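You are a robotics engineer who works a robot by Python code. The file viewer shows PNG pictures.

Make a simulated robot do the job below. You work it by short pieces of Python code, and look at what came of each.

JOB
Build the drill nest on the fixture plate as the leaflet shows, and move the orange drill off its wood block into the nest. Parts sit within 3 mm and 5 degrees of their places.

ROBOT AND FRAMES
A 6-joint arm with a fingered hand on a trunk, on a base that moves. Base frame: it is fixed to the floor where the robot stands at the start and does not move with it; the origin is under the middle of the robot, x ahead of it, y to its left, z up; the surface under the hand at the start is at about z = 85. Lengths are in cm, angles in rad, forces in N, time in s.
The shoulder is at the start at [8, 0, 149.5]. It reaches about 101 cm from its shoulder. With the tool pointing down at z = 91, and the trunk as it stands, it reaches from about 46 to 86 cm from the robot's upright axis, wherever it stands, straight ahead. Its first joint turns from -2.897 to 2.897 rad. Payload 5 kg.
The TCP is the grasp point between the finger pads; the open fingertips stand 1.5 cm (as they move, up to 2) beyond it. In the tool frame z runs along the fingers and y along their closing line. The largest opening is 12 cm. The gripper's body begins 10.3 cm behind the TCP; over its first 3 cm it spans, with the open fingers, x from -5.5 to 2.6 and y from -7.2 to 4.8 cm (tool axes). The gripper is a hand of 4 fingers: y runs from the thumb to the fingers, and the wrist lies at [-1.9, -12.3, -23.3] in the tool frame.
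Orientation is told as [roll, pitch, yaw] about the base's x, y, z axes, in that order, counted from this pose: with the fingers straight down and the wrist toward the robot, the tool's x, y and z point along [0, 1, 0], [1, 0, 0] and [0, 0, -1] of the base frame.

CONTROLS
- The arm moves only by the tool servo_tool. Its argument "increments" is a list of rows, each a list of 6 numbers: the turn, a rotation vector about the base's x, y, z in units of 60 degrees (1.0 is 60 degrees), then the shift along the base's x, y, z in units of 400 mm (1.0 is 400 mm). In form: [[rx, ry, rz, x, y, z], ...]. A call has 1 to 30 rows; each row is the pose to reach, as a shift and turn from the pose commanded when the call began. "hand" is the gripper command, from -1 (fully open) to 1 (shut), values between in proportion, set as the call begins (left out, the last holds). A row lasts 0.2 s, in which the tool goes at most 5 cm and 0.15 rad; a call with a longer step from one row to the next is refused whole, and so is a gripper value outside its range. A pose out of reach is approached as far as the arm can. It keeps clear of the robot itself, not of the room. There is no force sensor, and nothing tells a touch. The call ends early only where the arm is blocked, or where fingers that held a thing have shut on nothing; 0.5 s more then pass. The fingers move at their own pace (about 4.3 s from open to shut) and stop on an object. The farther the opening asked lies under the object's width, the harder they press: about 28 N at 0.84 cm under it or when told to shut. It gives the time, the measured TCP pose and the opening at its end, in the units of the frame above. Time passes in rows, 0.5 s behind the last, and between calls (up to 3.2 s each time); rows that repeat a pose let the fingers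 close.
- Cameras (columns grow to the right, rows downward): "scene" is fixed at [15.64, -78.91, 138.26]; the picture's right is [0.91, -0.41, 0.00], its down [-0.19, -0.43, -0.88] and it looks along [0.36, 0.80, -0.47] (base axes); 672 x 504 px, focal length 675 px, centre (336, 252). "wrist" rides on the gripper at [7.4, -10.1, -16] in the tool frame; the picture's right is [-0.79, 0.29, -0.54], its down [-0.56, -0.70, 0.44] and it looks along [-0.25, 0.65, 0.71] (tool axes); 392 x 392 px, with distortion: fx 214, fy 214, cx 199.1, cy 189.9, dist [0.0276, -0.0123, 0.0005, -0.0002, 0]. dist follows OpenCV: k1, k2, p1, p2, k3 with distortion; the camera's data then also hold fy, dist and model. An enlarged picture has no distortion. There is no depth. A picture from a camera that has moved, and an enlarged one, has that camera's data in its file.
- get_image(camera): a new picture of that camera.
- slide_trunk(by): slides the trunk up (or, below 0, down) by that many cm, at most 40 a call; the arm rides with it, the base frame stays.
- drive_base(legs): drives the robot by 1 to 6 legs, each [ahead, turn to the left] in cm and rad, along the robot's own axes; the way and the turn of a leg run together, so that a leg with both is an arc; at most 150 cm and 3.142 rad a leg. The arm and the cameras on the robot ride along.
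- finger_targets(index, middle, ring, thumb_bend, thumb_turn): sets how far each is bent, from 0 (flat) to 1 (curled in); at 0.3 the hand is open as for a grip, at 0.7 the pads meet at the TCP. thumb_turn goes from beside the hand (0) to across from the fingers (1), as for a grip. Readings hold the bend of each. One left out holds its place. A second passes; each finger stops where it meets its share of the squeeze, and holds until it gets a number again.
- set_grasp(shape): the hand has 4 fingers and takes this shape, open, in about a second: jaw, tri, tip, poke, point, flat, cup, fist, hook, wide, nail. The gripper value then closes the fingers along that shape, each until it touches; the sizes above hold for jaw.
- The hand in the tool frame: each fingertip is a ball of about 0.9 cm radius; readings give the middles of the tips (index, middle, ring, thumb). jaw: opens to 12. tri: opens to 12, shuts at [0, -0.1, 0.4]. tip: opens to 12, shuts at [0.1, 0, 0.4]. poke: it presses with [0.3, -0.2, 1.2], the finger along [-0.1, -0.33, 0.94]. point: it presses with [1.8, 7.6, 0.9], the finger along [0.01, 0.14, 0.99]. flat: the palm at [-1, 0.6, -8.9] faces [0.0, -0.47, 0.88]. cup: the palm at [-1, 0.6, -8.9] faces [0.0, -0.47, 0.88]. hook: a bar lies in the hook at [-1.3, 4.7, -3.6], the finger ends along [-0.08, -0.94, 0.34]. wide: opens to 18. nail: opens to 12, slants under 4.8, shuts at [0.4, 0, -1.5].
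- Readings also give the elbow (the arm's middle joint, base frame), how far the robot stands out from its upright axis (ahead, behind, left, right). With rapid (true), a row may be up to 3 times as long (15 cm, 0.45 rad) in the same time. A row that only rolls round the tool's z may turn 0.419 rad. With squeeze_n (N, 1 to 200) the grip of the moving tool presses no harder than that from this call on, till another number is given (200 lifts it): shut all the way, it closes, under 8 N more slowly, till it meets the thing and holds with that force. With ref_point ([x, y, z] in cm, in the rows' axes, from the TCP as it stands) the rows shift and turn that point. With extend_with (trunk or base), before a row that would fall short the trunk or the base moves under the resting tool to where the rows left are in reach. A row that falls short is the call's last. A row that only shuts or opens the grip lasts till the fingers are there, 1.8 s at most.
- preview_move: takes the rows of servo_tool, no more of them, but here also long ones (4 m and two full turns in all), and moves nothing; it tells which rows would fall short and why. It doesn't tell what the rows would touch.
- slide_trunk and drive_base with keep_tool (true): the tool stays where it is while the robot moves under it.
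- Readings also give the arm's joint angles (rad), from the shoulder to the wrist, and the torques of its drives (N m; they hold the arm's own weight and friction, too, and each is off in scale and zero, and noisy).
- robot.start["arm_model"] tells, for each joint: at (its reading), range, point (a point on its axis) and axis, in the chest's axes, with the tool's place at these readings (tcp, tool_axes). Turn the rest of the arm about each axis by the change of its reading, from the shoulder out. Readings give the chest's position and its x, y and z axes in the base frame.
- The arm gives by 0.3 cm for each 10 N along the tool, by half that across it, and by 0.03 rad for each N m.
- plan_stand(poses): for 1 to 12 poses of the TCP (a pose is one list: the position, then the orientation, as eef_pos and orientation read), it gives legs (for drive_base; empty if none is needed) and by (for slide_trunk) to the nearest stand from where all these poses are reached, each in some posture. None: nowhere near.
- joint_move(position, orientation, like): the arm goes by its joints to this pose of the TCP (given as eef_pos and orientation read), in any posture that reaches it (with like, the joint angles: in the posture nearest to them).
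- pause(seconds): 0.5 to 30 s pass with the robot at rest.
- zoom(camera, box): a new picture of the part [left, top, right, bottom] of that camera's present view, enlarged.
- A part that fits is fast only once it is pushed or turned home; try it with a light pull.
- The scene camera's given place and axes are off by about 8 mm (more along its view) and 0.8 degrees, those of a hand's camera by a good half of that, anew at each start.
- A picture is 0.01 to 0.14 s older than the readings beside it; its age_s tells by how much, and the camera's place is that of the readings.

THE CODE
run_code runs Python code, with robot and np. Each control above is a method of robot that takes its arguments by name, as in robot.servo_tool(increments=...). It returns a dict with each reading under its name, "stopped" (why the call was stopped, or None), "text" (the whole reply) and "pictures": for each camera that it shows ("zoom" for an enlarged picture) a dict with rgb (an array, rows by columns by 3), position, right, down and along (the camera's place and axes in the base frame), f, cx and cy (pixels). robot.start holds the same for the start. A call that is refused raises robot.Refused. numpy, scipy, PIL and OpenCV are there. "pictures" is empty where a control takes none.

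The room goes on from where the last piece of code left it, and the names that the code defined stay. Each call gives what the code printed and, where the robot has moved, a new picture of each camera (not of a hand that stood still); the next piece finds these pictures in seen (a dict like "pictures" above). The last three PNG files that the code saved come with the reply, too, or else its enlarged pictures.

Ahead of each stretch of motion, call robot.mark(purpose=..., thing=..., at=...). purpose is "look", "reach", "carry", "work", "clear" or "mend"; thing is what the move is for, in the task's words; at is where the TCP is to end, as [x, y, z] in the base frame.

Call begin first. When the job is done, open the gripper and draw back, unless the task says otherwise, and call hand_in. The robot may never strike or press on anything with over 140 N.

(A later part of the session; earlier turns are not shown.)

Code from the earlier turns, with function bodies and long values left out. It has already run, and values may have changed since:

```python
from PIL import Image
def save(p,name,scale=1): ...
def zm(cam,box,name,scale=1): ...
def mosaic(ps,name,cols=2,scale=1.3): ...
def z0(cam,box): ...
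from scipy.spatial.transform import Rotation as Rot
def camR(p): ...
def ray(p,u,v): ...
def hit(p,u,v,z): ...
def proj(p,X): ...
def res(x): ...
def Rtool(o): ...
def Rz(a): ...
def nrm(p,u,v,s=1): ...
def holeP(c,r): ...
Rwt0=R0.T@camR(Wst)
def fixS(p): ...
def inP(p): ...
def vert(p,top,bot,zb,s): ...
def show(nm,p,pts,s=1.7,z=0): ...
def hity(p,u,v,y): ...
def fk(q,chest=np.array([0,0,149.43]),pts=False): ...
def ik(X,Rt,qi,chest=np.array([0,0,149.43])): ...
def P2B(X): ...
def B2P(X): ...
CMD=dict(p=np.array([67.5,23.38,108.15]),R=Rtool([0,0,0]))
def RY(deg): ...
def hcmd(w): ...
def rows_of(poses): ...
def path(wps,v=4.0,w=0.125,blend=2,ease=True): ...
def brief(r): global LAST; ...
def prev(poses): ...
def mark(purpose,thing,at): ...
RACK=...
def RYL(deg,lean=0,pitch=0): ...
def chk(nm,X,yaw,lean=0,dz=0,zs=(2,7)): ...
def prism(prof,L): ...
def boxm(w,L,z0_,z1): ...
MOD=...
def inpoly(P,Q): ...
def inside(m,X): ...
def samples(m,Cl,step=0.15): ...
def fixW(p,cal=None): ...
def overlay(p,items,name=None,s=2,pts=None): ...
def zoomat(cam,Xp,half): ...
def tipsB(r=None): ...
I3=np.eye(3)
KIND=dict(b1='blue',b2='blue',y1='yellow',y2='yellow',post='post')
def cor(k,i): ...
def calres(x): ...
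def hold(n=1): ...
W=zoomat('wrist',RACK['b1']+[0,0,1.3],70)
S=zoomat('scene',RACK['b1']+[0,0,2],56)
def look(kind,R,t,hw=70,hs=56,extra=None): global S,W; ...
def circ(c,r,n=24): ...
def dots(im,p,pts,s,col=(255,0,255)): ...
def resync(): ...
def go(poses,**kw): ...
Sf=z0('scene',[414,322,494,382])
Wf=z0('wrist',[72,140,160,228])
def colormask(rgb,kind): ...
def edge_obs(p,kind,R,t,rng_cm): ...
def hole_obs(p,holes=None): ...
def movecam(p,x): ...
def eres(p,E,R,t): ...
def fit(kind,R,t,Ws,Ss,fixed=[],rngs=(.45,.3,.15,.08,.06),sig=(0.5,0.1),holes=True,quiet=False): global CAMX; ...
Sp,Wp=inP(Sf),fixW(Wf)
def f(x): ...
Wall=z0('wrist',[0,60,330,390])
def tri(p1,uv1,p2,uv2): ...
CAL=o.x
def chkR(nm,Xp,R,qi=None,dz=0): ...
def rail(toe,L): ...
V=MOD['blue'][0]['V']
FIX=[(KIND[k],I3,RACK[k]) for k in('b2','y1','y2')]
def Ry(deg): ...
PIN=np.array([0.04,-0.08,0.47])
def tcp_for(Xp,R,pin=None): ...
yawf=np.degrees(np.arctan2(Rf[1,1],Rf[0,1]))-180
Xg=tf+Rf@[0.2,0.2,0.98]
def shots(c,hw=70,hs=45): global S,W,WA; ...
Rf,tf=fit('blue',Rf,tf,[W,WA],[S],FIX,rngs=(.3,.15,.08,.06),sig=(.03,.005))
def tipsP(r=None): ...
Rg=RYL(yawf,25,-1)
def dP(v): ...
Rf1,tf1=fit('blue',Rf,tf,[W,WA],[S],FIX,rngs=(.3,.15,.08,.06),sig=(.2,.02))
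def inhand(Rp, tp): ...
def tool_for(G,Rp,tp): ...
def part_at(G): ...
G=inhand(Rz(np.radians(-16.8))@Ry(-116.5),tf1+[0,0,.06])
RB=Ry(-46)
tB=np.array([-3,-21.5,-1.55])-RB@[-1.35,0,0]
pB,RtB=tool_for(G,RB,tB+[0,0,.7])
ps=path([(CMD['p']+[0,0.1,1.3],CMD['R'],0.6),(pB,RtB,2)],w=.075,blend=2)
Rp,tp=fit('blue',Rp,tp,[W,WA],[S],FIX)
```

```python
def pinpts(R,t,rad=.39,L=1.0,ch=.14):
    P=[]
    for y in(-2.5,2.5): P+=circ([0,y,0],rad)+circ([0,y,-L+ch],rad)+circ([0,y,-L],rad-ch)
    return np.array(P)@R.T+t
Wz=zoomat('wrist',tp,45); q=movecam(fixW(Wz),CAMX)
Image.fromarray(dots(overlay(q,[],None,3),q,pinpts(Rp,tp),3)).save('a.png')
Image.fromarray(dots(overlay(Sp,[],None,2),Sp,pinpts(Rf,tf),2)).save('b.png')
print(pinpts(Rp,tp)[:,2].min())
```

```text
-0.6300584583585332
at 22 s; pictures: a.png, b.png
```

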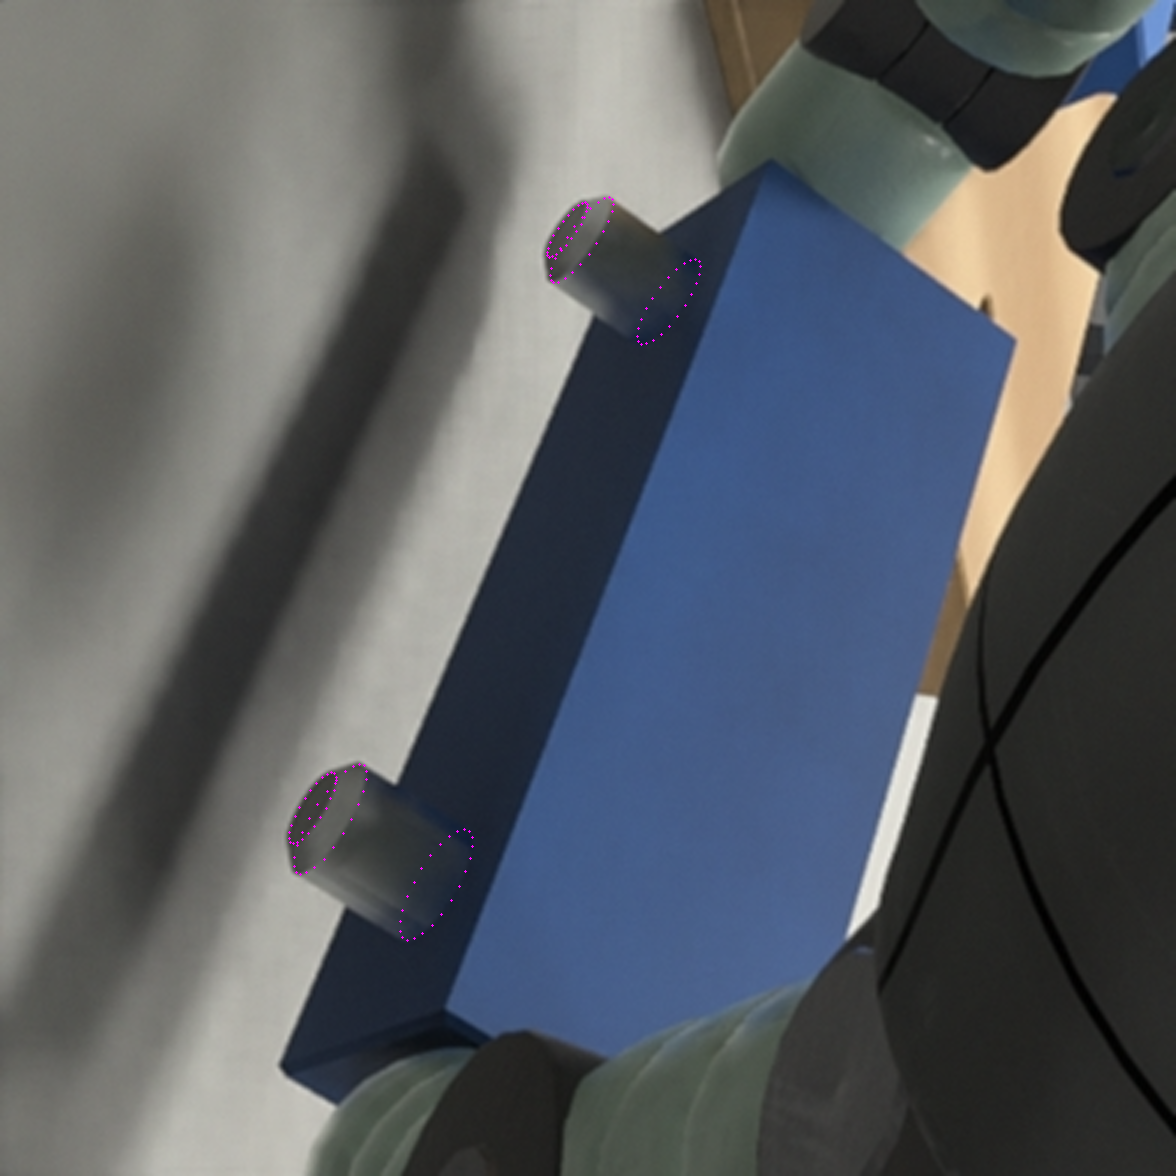

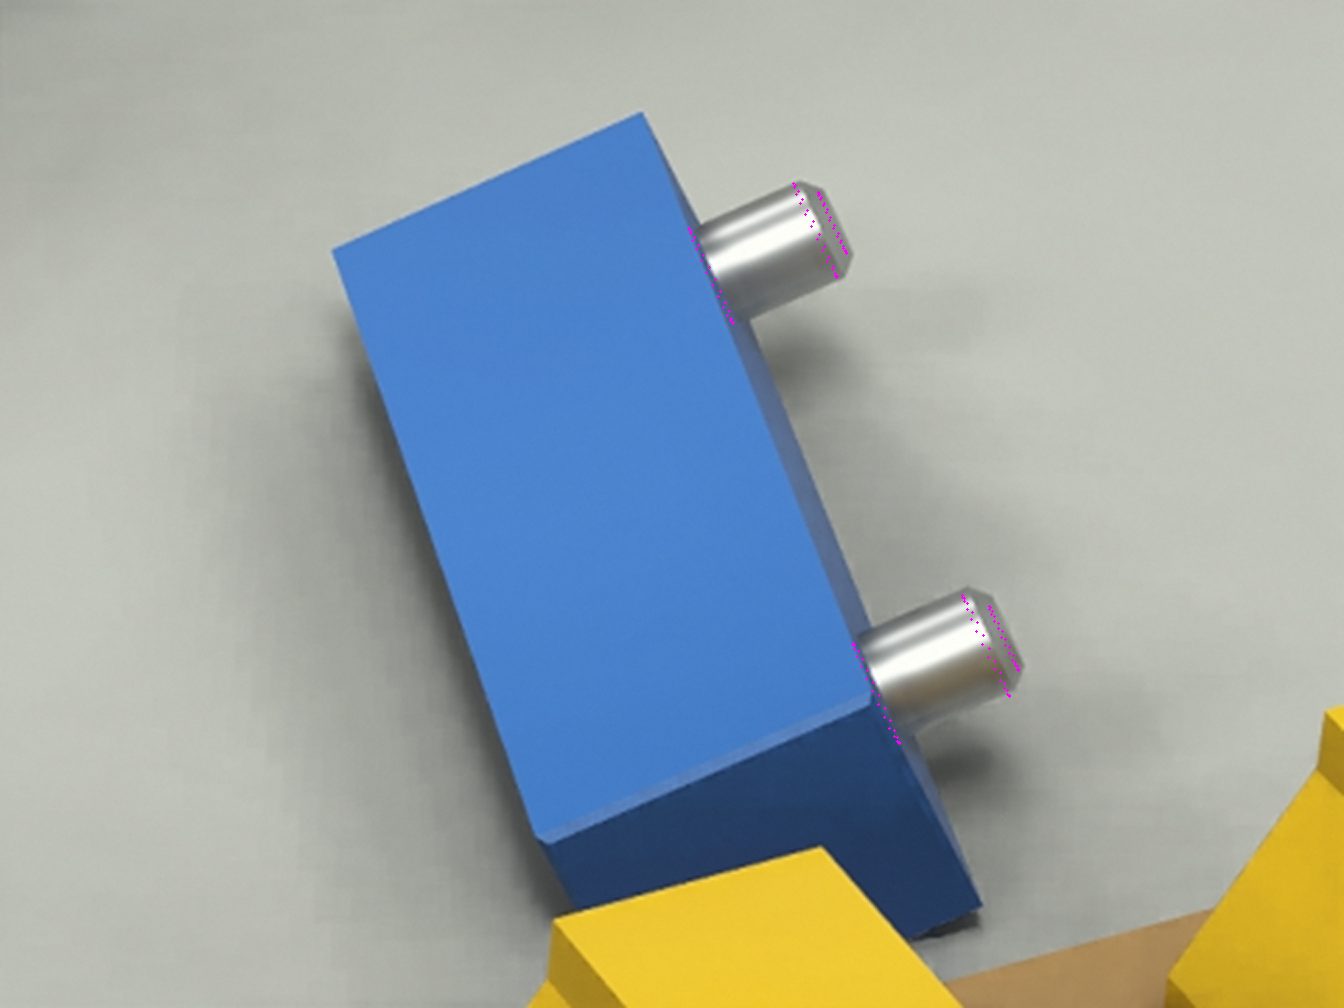

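```python
G=inhand(Rp,tp)
RB=Ry(-44.5); tB=np.array([-3.05,-21.43,-1.56])-RB@[-1.35,0,0]
go(path([tool_for(G,RB,tB)],v=0.35,blend=1))
Rp,tp=part_at(G); shots(tp+Rp@[0,0,1],hs=40)
Rp,tp=fit('blue',Rp,tp,[W,WA],[S],FIX)
print((V@Rp.T+tp)[[0,6]],pinpts(Rp,tp)[:,2].min())
```

```text
t 22.9 stopped None pos [50.37, -20.49, 87.06] cmd [ 50.329 -20.211  86.977] ori [-0.816, -0.005, -1.606] rot err [-0.002 -0.003  0.   ] gap 6.82
  tips [[0.01, 4.31, 0.52], [-1.1, -0.34, -6.96], [-3.29, -0.44, -7.82], [0.02, -4.32, 0.43]] bend [0.47, 1.0, 1.0, 0.47, 1.0]
  q [0.148, 0.689, 0.0, 0.503, -0.764, -1.847, 1.218] tau [-0.43, 22.62, 0.43, 8.48, -0.92, -1.0, -0.21] chest [-0.05, -0.01, 149.53] fk [ 50.297 -20.514  87.076]
blue t [ -2.14  -21.513  -0.598] euler [-44.917  -0.132  -0.142] sd [0.017 0.028 0.025] [0.144 0.182 0.118] cam [-0.363  0.093  0.074  0.    -0.001  0.003] nW [178, 171] nS [316] nH [0, 0] rms 0.02
[[ -3.104 -25.063  -1.543]
 [ -3.087 -17.963  -1.56 ]] -1.4885799215968207
at 23 s; pictures: scene, wrist, a.png, b.png
```

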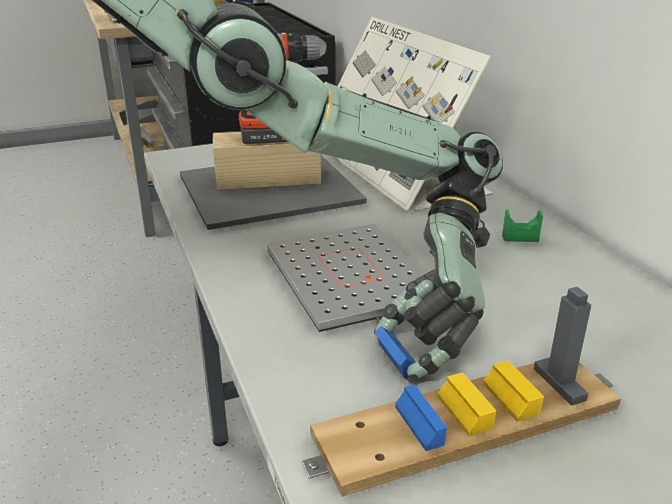

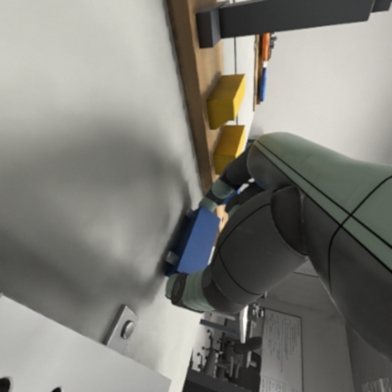

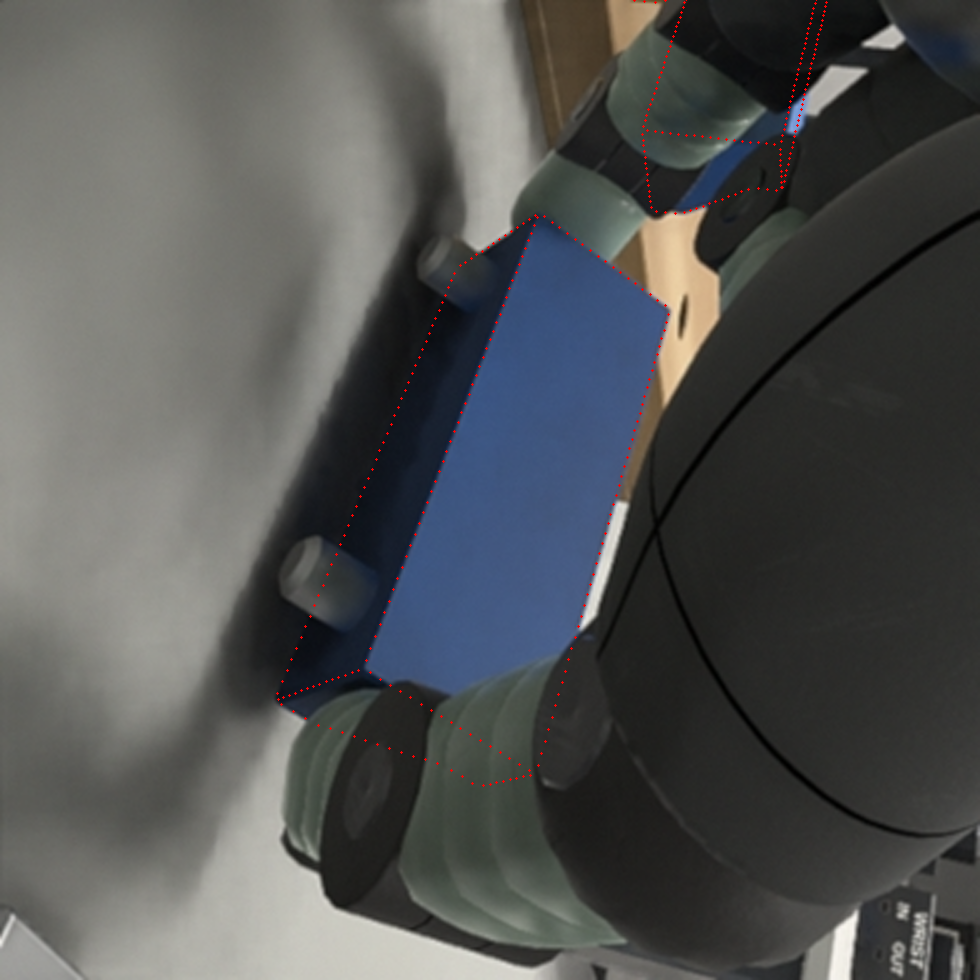

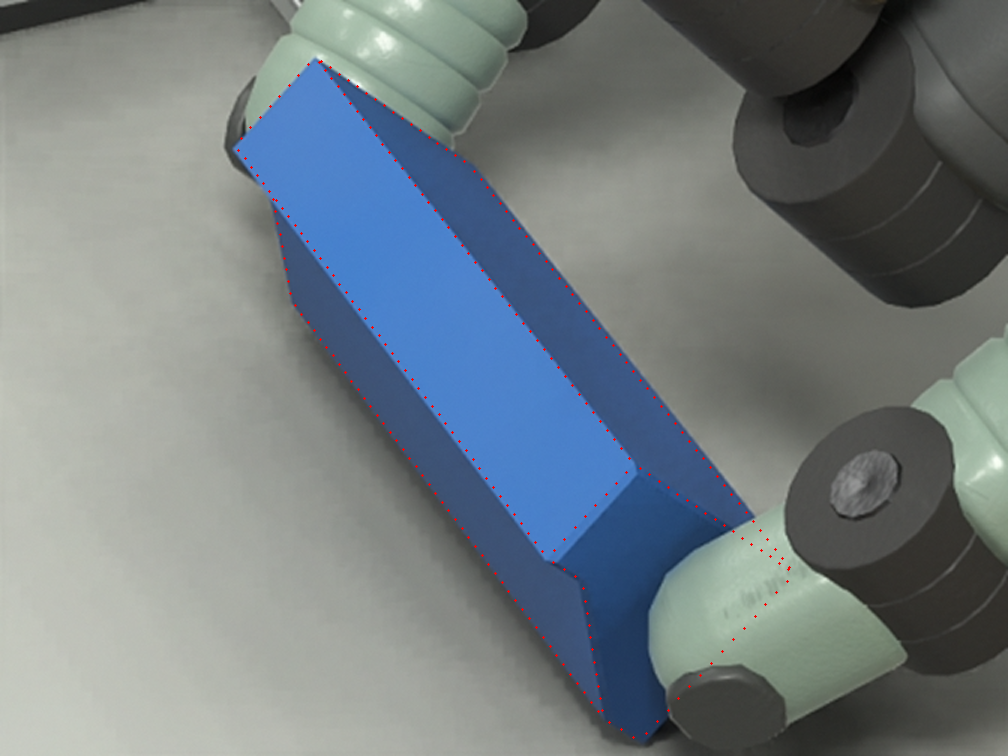

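```python
go(hold(1),hand=hcmd(8.8))
shots(tp+Rp@[0,0,1],hs=40)
Rp,tp=fit('blue',Rp,tp,[W,WA],[S],FIX)
print((V@Rp.T+tp)[[0,6]],pinpts(Rp,tp)[:,2].min()); print('tips in part frame',(tipsP()[[0,3]]-tp)@Rp)
# knuckle places in the tool frame, from the scene picture
```

```text
t 24.3 stopped None pos [50.36, -20.48, 87.07] cmd [ 50.329 -20.211  86.977] ori [-0.814, -0.005, -1.606] rot err [-0.002 -0.005  0.   ] gap 9.11
  tips [[0.03, 5.29, 0.48], [-1.08, -0.45, -5.7], [-3.26, -0.83, -6.78], [-0.08, -5.4, 0.33]] bend [0.4, 0.94, 0.96, 0.4, 0.99]
  q [0.148, 0.688, 0.0, 0.508, -0.764, -1.848, 1.216] tau [-0.73, 23.26, 0.49, 7.93, -0.95, -0.9, -0.23] chest [-0.06, -0.02, 149.53] fk [ 50.373 -20.518  87.13 ]
blue t [ -2.021 -21.457  -0.706] euler [-42.046  -0.067  -0.051] sd [0.015 0.025 0.023] [0.139 0.188 0.109] cam [-0.297  0.119  0.101 -0.001 -0.005  0.001] nW [189, 193] nS [332] nH [0, 0] rms 0.02
[[ -3.027 -25.007  -1.606]
 [ -3.021 -17.907  -1.615]] -1.6192733326010735
tips in part frame [[ 0.049 -5.343  1.057]
 [ 0.039  5.347  1.242]]
at 24 s; pictures: scene, wrist, a.png, b.png
```

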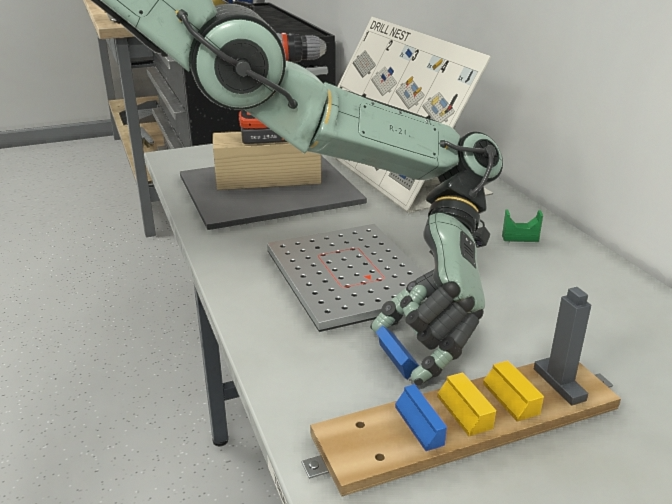

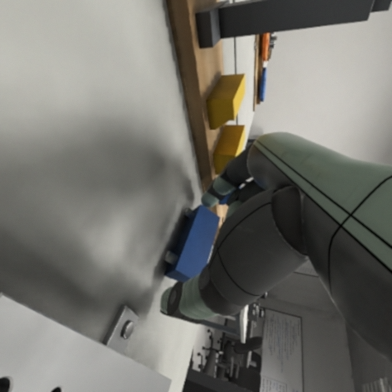

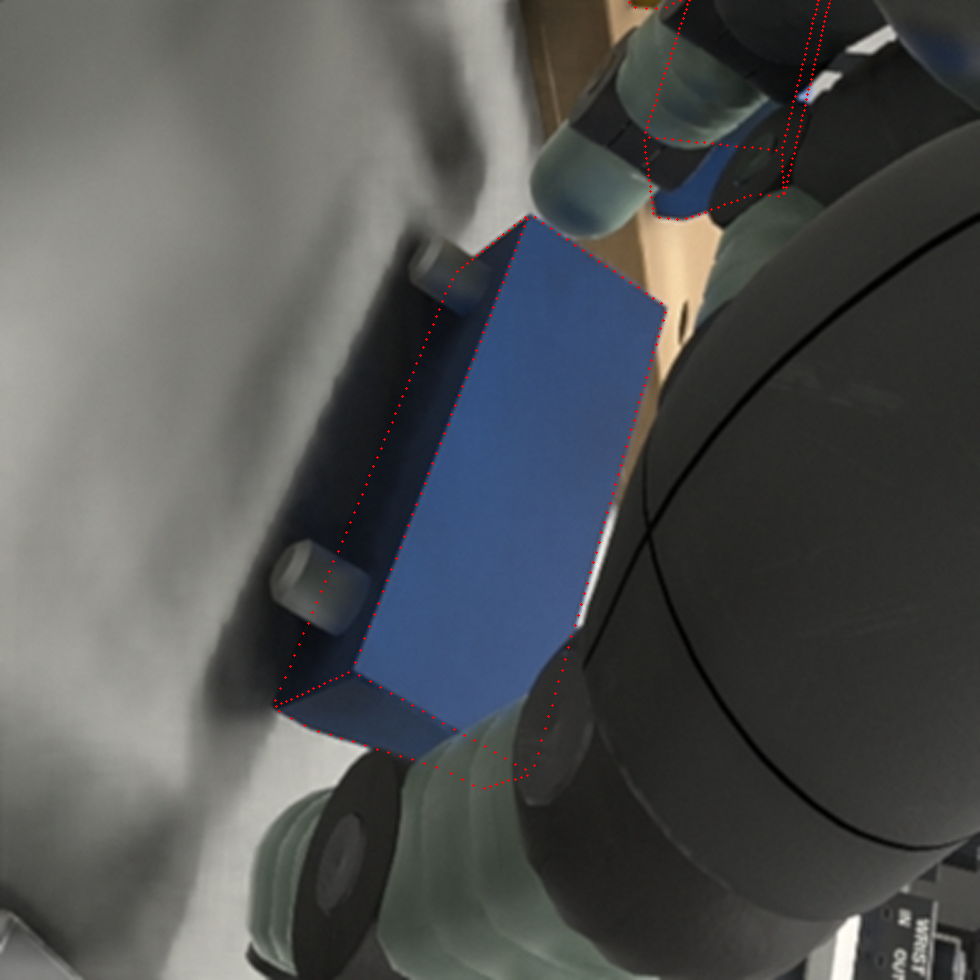

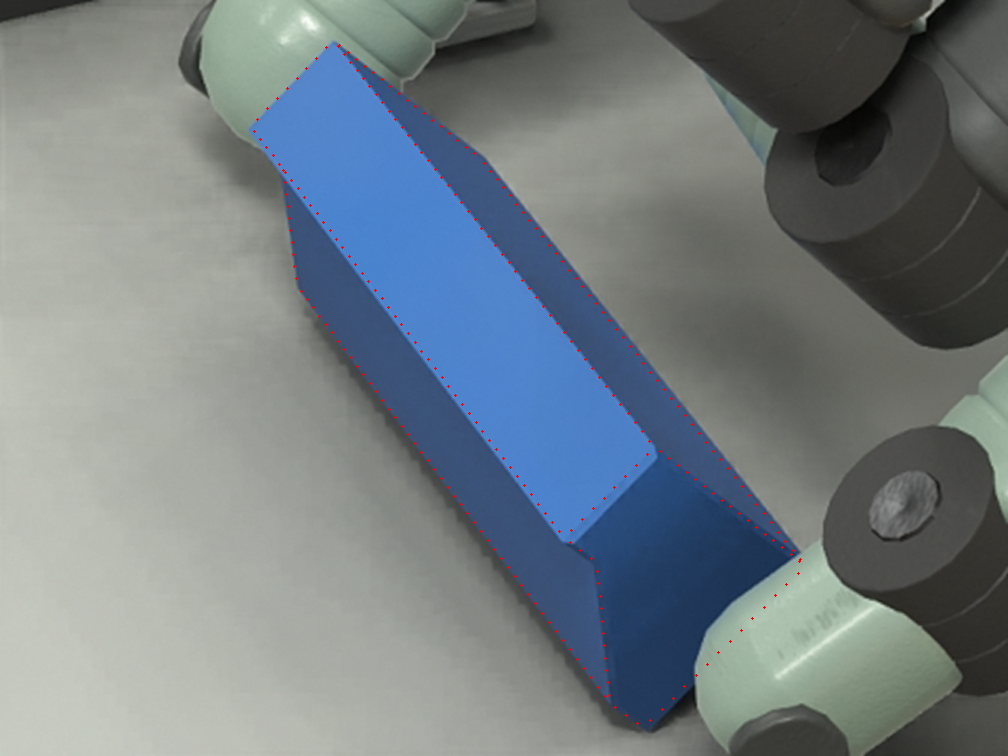

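```python
RB,tB=Rp.copy(),tp.copy()
PIN=np.array([0.02,0.0,0.47])
Rg=RYL(-90,35,-0.6); Xg=tB+RB@[0.15,0.1,1.3]
mark('mend','fallen blue rail',tcp_for(Xg,Rg))
ps=path([(tcp_for(Xg,Rg),Rg)],w=.12,blend=2); prev(ps); go(ps)
shots(Xg,hs=40)
Rp,tp=fit('blue',RB,tB,[W,WA],[S],FIX,sig=(.03,.005))
print('tips in part frame',(tipsP()[[0,3]]-tp)@Rp)
def showtips(kind,R,t):
    overlay(movecam(fixW(W),CAMX),[(kind,R,t)],'a.png',2.5,tipsP()[[0,3]]);overlay(inP(S),[(kind,R,t)],'b.png',1.5,tipsP()[[0,3]])
showtips('blue',Rp,tp)
print(Rtool(LAST['orientation']).T@(W['position']-np.array(LAST['eef_pos'])), Rot.from_matrix(Rtool(LAST['orientation']).T@camR(W)@Rwt0.T).as_rotvec())
```

```text
14 every row is in reach
fingertips at the last pose, as now bent (base frame): [[49.5, -25.7, 87.1], [45.4, -19.6, 91.5], [43.0, -19.2, 91.0], [50.0, -15.0, 87.1]]
t 27.6 stopped None pos [49.63, -20.4, 87.54] cmd [ 49.493 -20.188  87.397] ori [0.608, -0.007, -1.623] rot err [0.002 0.003 0.003] gap 9.12
  tips [[0.03, 5.29, 0.48], [-1.11, -0.43, -5.58], [-3.34, -0.79, -6.59], [-0.08, -5.4, 0.33]] bend [0.4, 0.93, 0.95, 0.39, 0.99]
  q [0.257, -0.237, 0.0, 1.813, -0.654, -0.969, 1.782] tau [0.02, 5.22, 0.6, 11.38, -0.8, 1.0, -0.28] chest [-0.05, -0.02, 149.53] fk [ 49.498 -20.366  87.435]
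blue t [ -2.024 -21.421  -0.709] euler [-42.661   0.01    0.069] sd [0.014 0.019 0.02 ] [0.191 0.176 0.115] cam [-0.089  0.095 -0.191 -0.005  0.001  0.   ] nW [242, 247] nS [42] nH [0, 1] rms 0.021
tips in part frame [[ 0.232 -5.413  1.315]
 [ 0.091  5.278  1.355]]
[  7.364 -10.183 -15.942] [ 0.002  0.    -0.002]
at 28 s; pictures: scene, wrist, a.png, b.png
```

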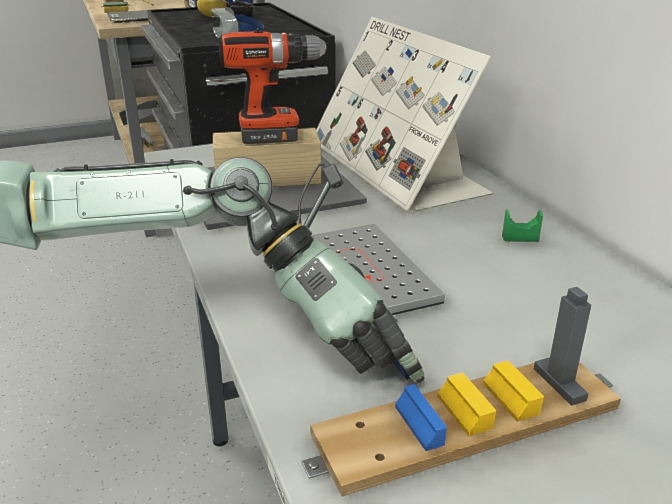

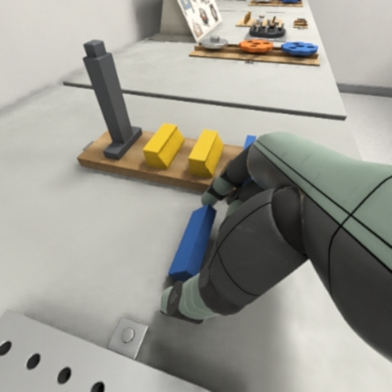

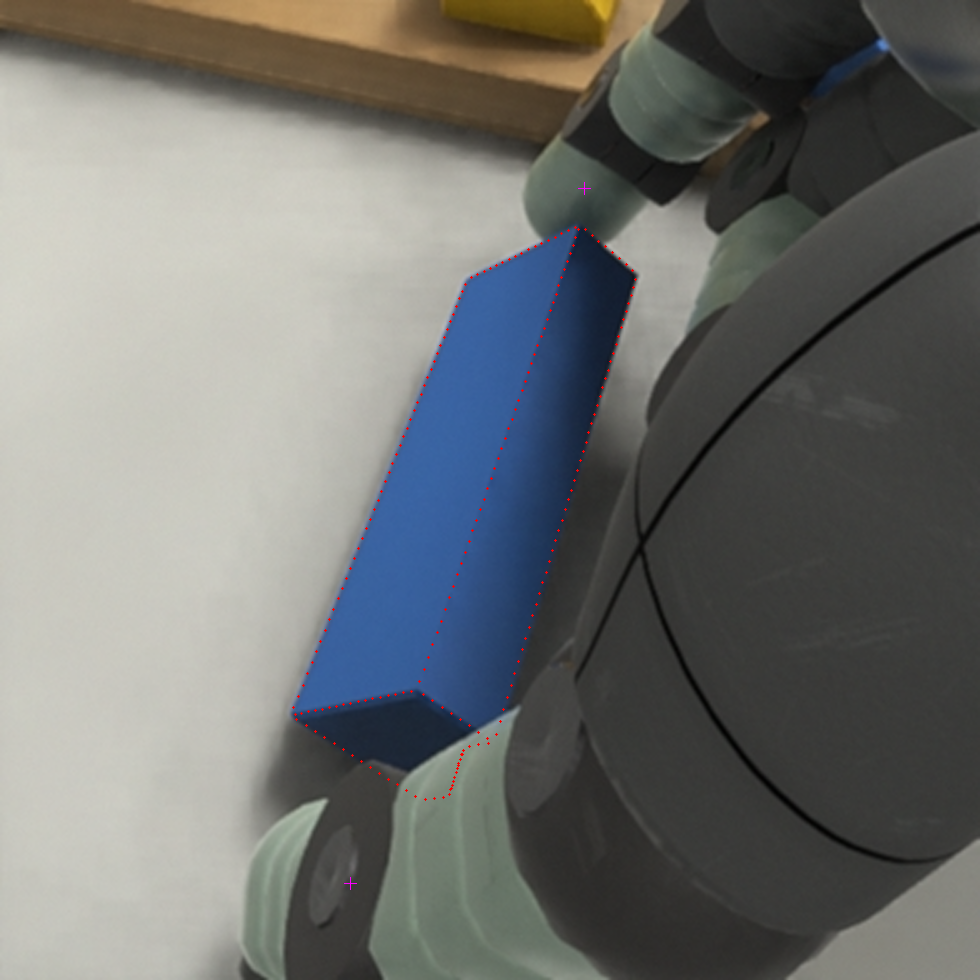

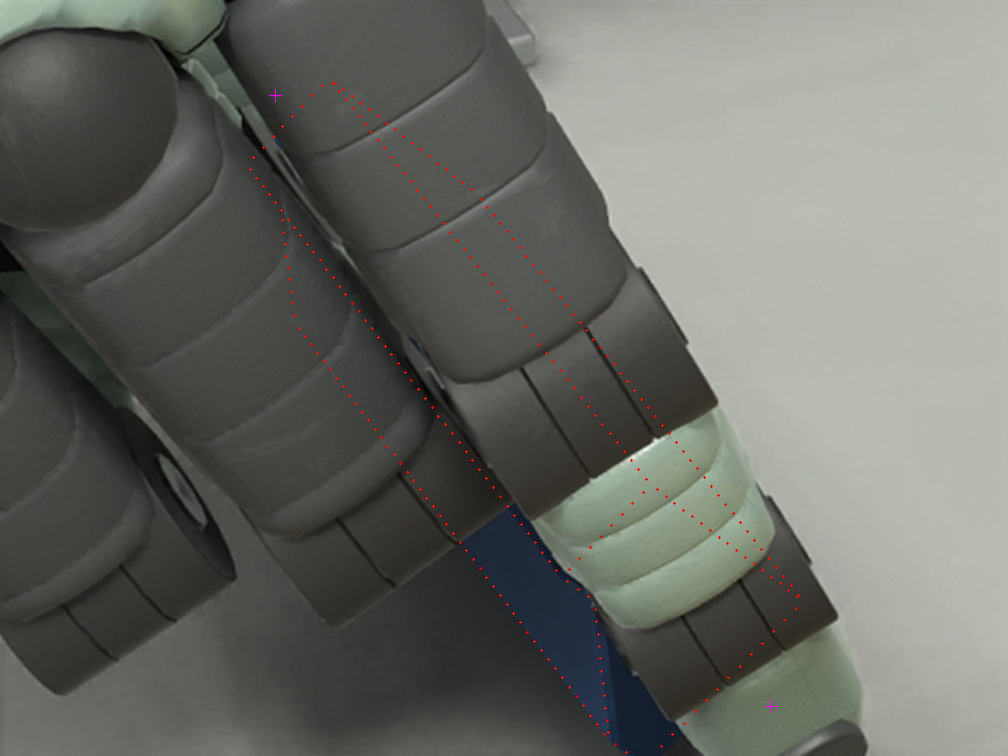

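```python
go(hold(1),hand=hcmd(5.8),squeeze_n=6)
assert 6.5<LAST['finger_gap']<7.2
shots(Xg,hs=40)
Rp,tp=fit('blue',RB,tB,[W,WA],[S],FIX,sig=(.1,.02))
print('tips in part frame',(tipsP()[[0,3]]-tp)@Rp)
G=inhand(Rp,tp)
tgt=np.array([5,0,0.])
mark('carry','first blue rail',tool_for(G,I3,tgt)[0])
ps=path([(CMD['p']+[0,0,2.4],CMD['R'],1.0),(*tool_for(G,I3,tgt+[-.3,-1,2.1]),2.2),(*tool_for(G,I3,tgt+[0,0,1.4]),0.8)],w=.08,blend=2); prev(ps)
go(ps)
Rp,tp=part_at(G); shots(tp+Rp@[0,0,1],hw=85,hs=40)
Rp,tp=fit('blue',Rp,tp,[W,WA],[S],FIX)
def pins(R,t): return np.array([[0,-2.5,-1],[0,2.5,-1]])@R.T+t
print(pins(Rp,tp))
```

```text
t 28.9 stopped None pos [49.61, -20.4, 87.5] cmd [ 49.493 -20.188  87.397] ori [0.607, -0.008, -1.624] rot err [0.001 0.004 0.001] gap 6.82
  tips [[0.01, 4.26, 0.52], [-1.07, -0.51, -6.11], [-3.31, -0.85, -7.1], [0.01, -4.51, 0.46]] bend [0.48, 0.96, 0.98, 0.46, 1.0]
  q [0.257, -0.236, 0.0, 1.813, -0.654, -0.969, 1.782] tau [-0.71, 5.72, 0.52, 11.71, -0.72, 1.01, -0.29] chest [-0.06, -0.02, 149.53] fk [ 49.558 -20.382  87.48 ]
blue t [ -1.987 -21.206  -0.695] euler [-43.807   0.099  -0.062] sd [0.019 0.026 0.035] [0.554 0.238 0.192] cam [-0.185  0.099 -0.173 -0.004 -0.003  0.002] nW [205, 207] nS [40] nH [0, 1] rms 0.02
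tips in part frame [[ 0.164 -4.572  1.283]
 [ 0.102  4.198  1.249]]
16 every row is in reach
fingertips at the last pose, as now bent (base frame): [[58.6, -3.8, 89.4], [58.7, 1.0, 96.2], [56.7, 1.4, 97.4], [59.0, 4.9, 89.4]]
t 32.5 stopped None pos [58.92, 0.56, 89.82] cmd [58.792  0.59  89.842] ori [-0.156, -0.013, -1.614] rot err [-0.002  0.002  0.002] gap 6.64
  tips [[0.01, 4.26, 0.52], [-1.09, -0.33, -7.0], [-3.33, -0.55, -7.74], [-0.03, -4.51, 0.33]] bend [0.48, 1.0, 1.0, 0.47, 1.0]
  q [-0.241, 0.431, 0.0, 1.22, -0.632, -1.93, 1.66] tau [-0.47, 20.11, 0.63, 10.13, -0.82, -0.34, -0.29] chest [-0.03, 0.01, 149.53] fk [58.905  0.535 89.873]
blue t [4.963 0.035 1.467] euler [ 0.613 -0.421  0.258] sd [0.009 0.016 0.008] [0.133 0.229 0.092] cam [-0.21  -0.084  0.147  0.004 -0.001  0.001] nW [199, 200] nS [276] nH [10, 19] rms 0.019
[[ 4.964 -2.473  0.486]
 [ 4.941  2.527  0.449]]
at 33 s; pictures: scene, wrist, a.png, b.png
```

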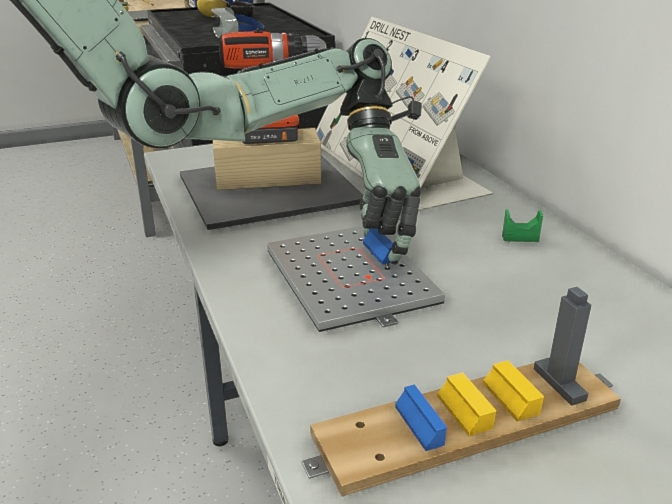

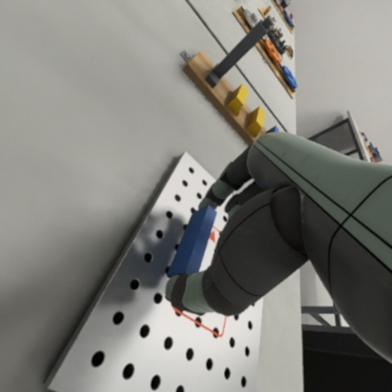

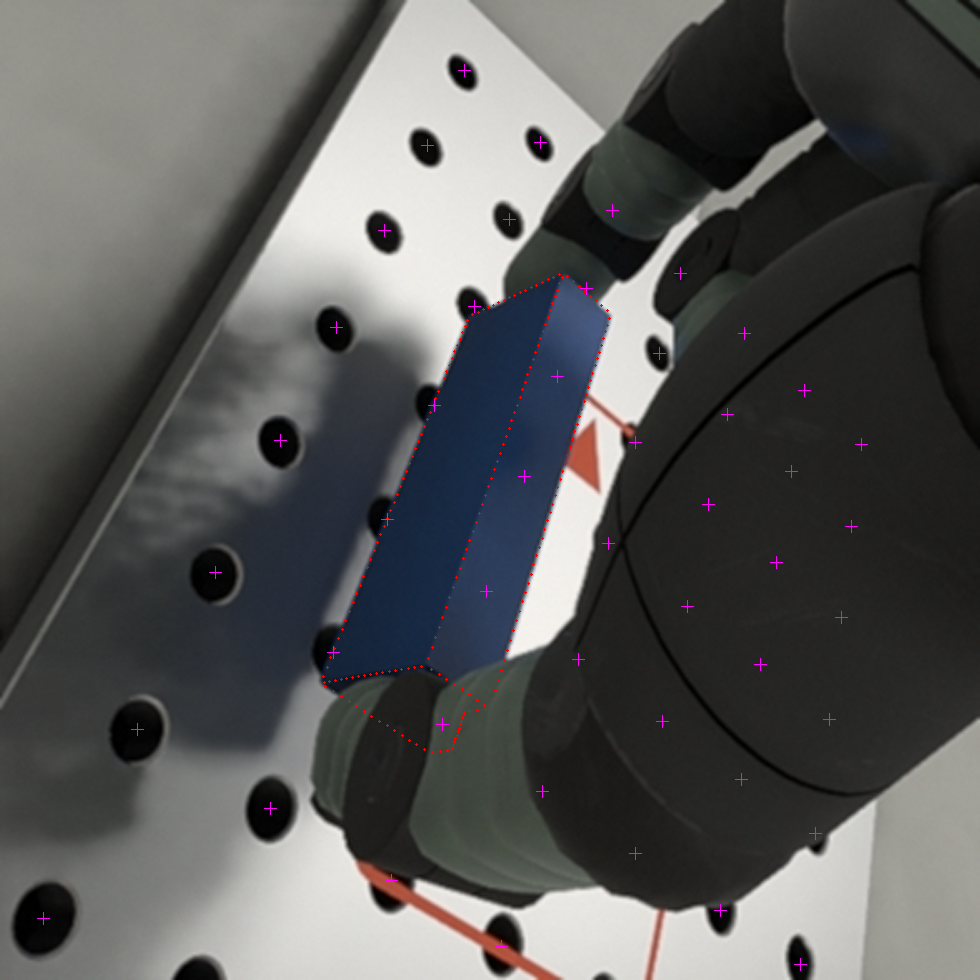

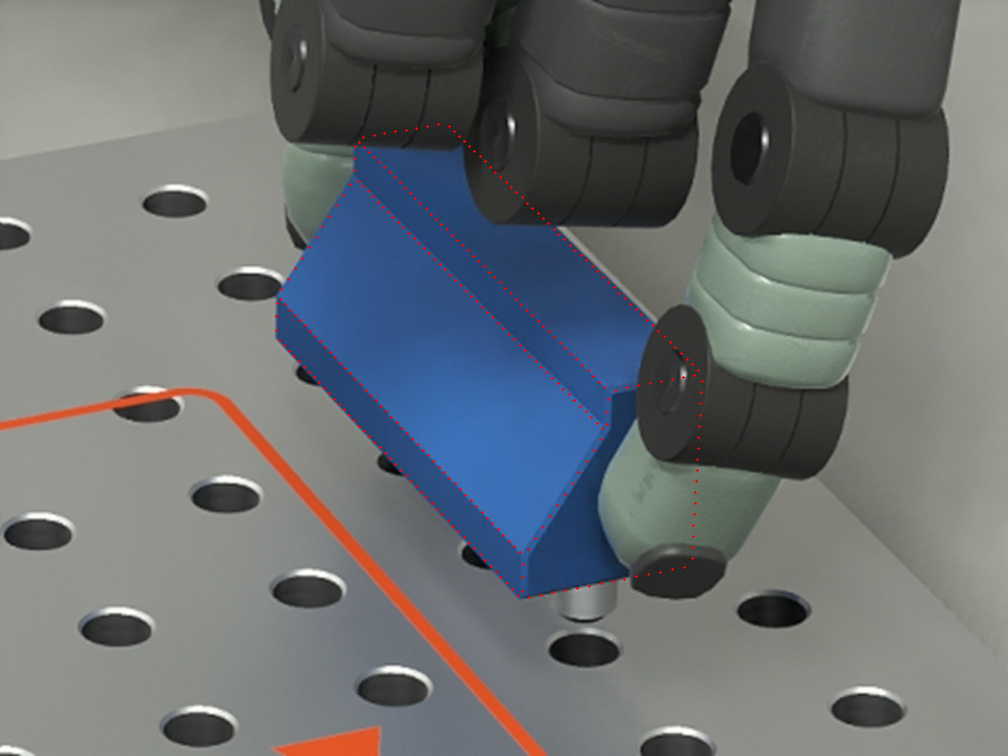

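```python
G=inhand(Rp,tp)
go(path([(*tool_for(G,I3,tgt+[0,0,1.15]),0.3),(*tool_for(G,I3,tgt+[0,0,-.1]),0.3)],blend=1))
def meas(kind,hw=85,hs=40,**kw):
    Rp,tp=part_at(G); shots(tp+Rp@[0,0,1],hw=hw,hs=hs)
    Rp,tp=fit(kind,Rp,tp,[W,WA],[S],FIX,**kw); print('pins',pins(Rp,tp).ravel(),'tips in part',((tipsP()[[0,3]]-tp)@Rp).ravel()); return Rp,tp
Rp,tp=meas('blue',rngs=(.8,.5,.3,.15,.08,.06))
```

```text
t 34.3 stopped None pos [59.02, 0.37, 88.34] cmd [58.808  0.541 88.276] ori [-0.145, -0.005, -1.623] rot err [-0.001  0.002 -0.003] gap 6.66
  tips [[0.03, 4.05, 0.47], [-1.09, -0.33, -7.0], [-3.33, -0.55, -7.74], [-0.03, -4.59, 0.3]] bend [0.48, 1.0, 1.0, 0.47, 1.0]
  q [-0.236, 0.429, 0.0, 1.182, -0.616, -1.89, 1.695] tau [0.54, 18.74, 0.92, 9.51, -1.37, -0.21, -0.12] chest [-0.07, 0.03, 149.53] fk [58.969  0.42  88.354]
blue t [ 4.966 -0.014 -0.011] euler [ 1.561  2.164 -1.055] sd [0.011 0.018 0.011] [0.198 0.277 0.132] cam [-0.248 -0.051 -0.056  0.002 -0.002  0.004] nW [164, 189] nS [133] nH [7, 17] rms 0.021
pins [ 4.893 -2.474 -1.104  4.985  2.522 -0.915] tips in part [ 0.314 -4.396  1.31   0.124  4.242  1.128]
at 34 s; pictures: scene, wrist, a.png, b.png
```

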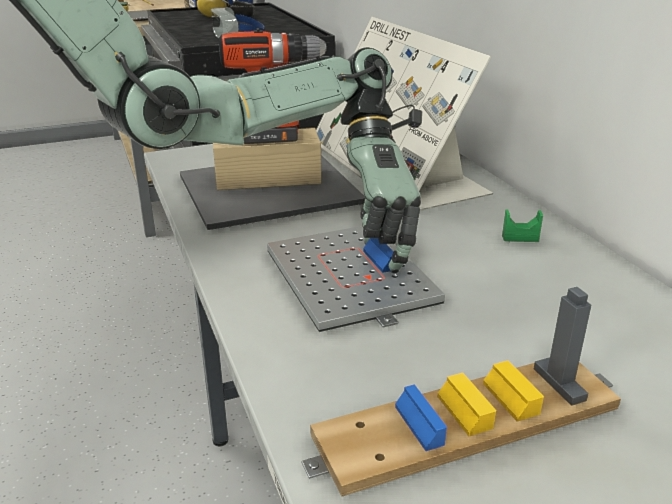

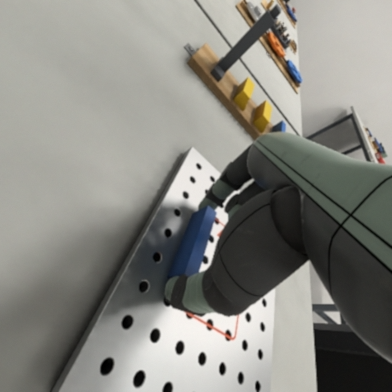

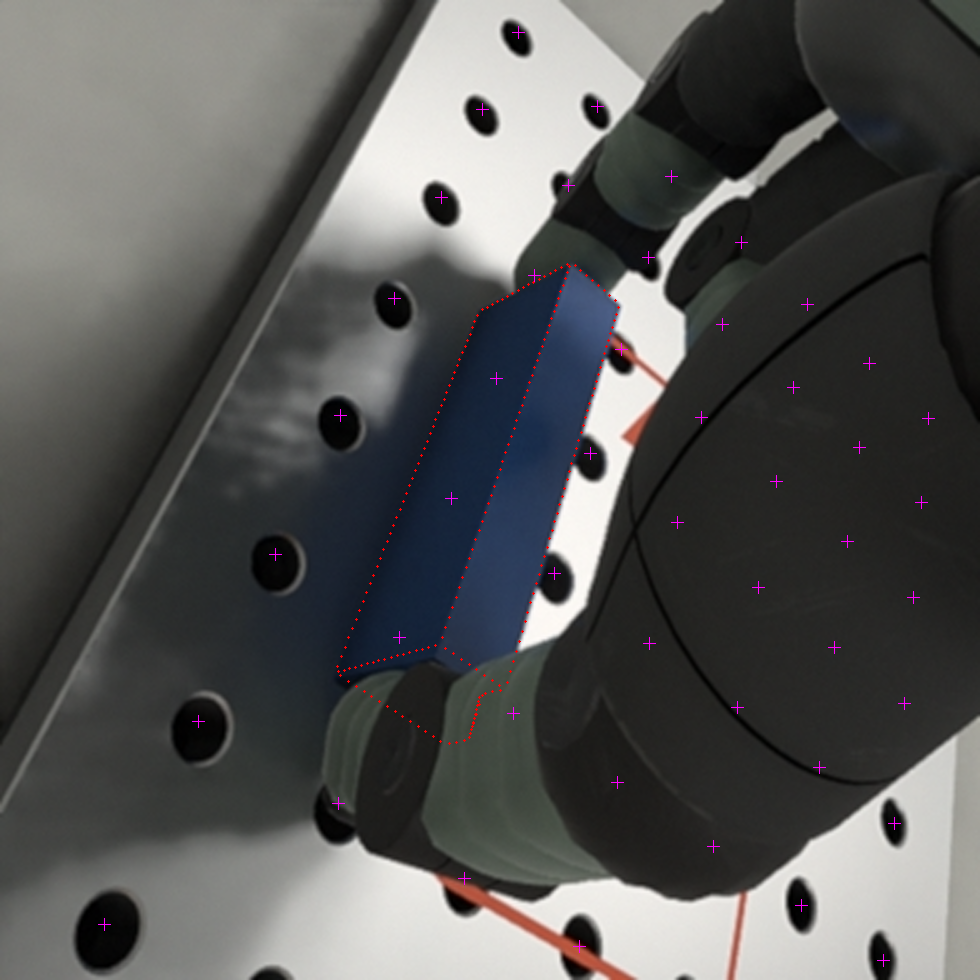

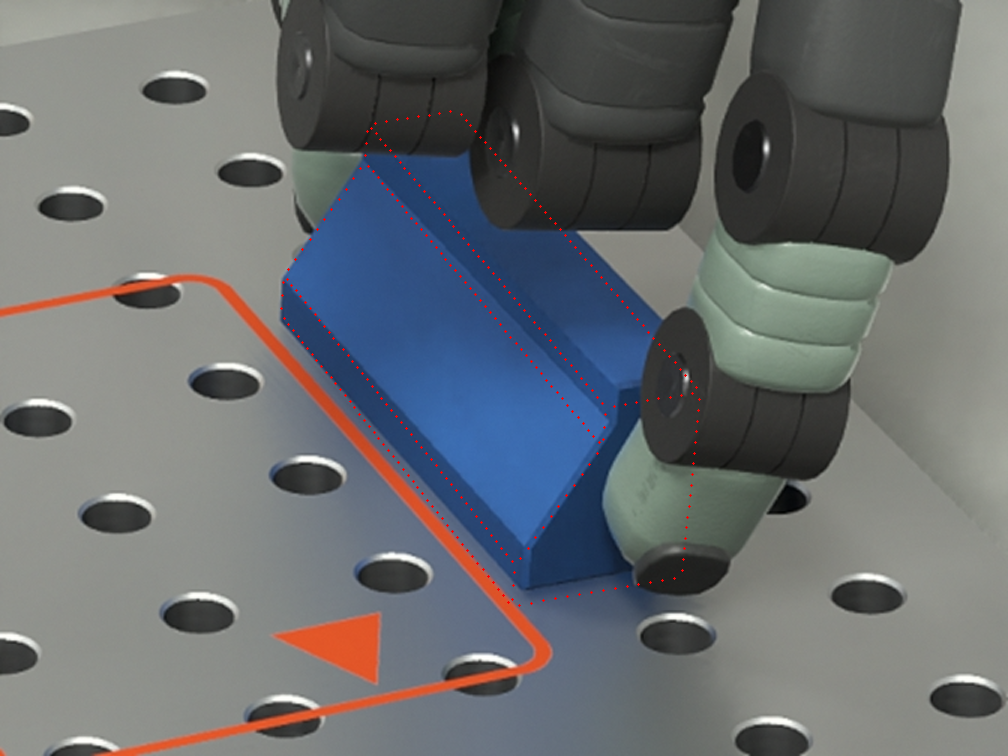

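```python
def fitm(kind,starts,Ws,Ss,fixed,**kw):
    global CAMX
    best=None
    for R,t in starts:
        Rc,tc=fit(kind,R,t,Ws,Ss,fixed,rngs=(.25,.2,.15,.1,.06),quiet=True,**kw)
        sc=0
        for p in [movecam(fixW(Ws[0]),CAMX)]+[inP(p) for p in Ss]:
            E=edge_obs(p,kind,Rc,tc,.06); sc+=(np.abs(eres(p,E,Rc,tc))<.03).sum()
        print('  start',t,'->',tc,sc)
        if best is None or sc>best[0]: best=(sc,Rc,tc)
    return fit(kind,best[1],best[2],Ws,Ss,fixed,rngs=(.2,.12,.08,.06),**kw)
def meas(kind,hw=85,hs=40,dzs=(0,.25),**kw):
    Rp,tp=part_at(G); shots(tp+Rp@[0,0,1],hw=hw,hs=hs)
    Rp,tp=fitm(kind,[(Rp,tp+[0,0,d]) for d in dzs],[W,WA],[S],FIX,**kw); print('pins',pins(Rp,tp).ravel(),'tips in part',((tipsP()[[0,3]]-tp)@Rp).ravel()); return Rp,tp
Rp,tp=meas('blue',dzs=(0.1,.3))
```

```text
start [ 5. -0.  0.] -> [ 5.036 -0.041  0.057] 348
  start [ 5.  -0.   0.2] -> [ 5.034 -0.043  0.058] 346
blue t [ 5.033 -0.042  0.058] euler [2.075 0.075 0.24 ] sd [0.014 0.015 0.01 ] [0.153 0.306 0.102] cam [-0.1   -0.15   0.113  0.005 -0.004 -0.   ] nW [161, 187] nS [223] nH [8, 17] rms 0.02
pins [ 5.008 -2.541 -0.944  4.987  2.459 -0.938] tips in part [ 0.256 -4.433  1.19   0.283  4.208  1.357]
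at 34 s; pictures: a.png, b.png
```

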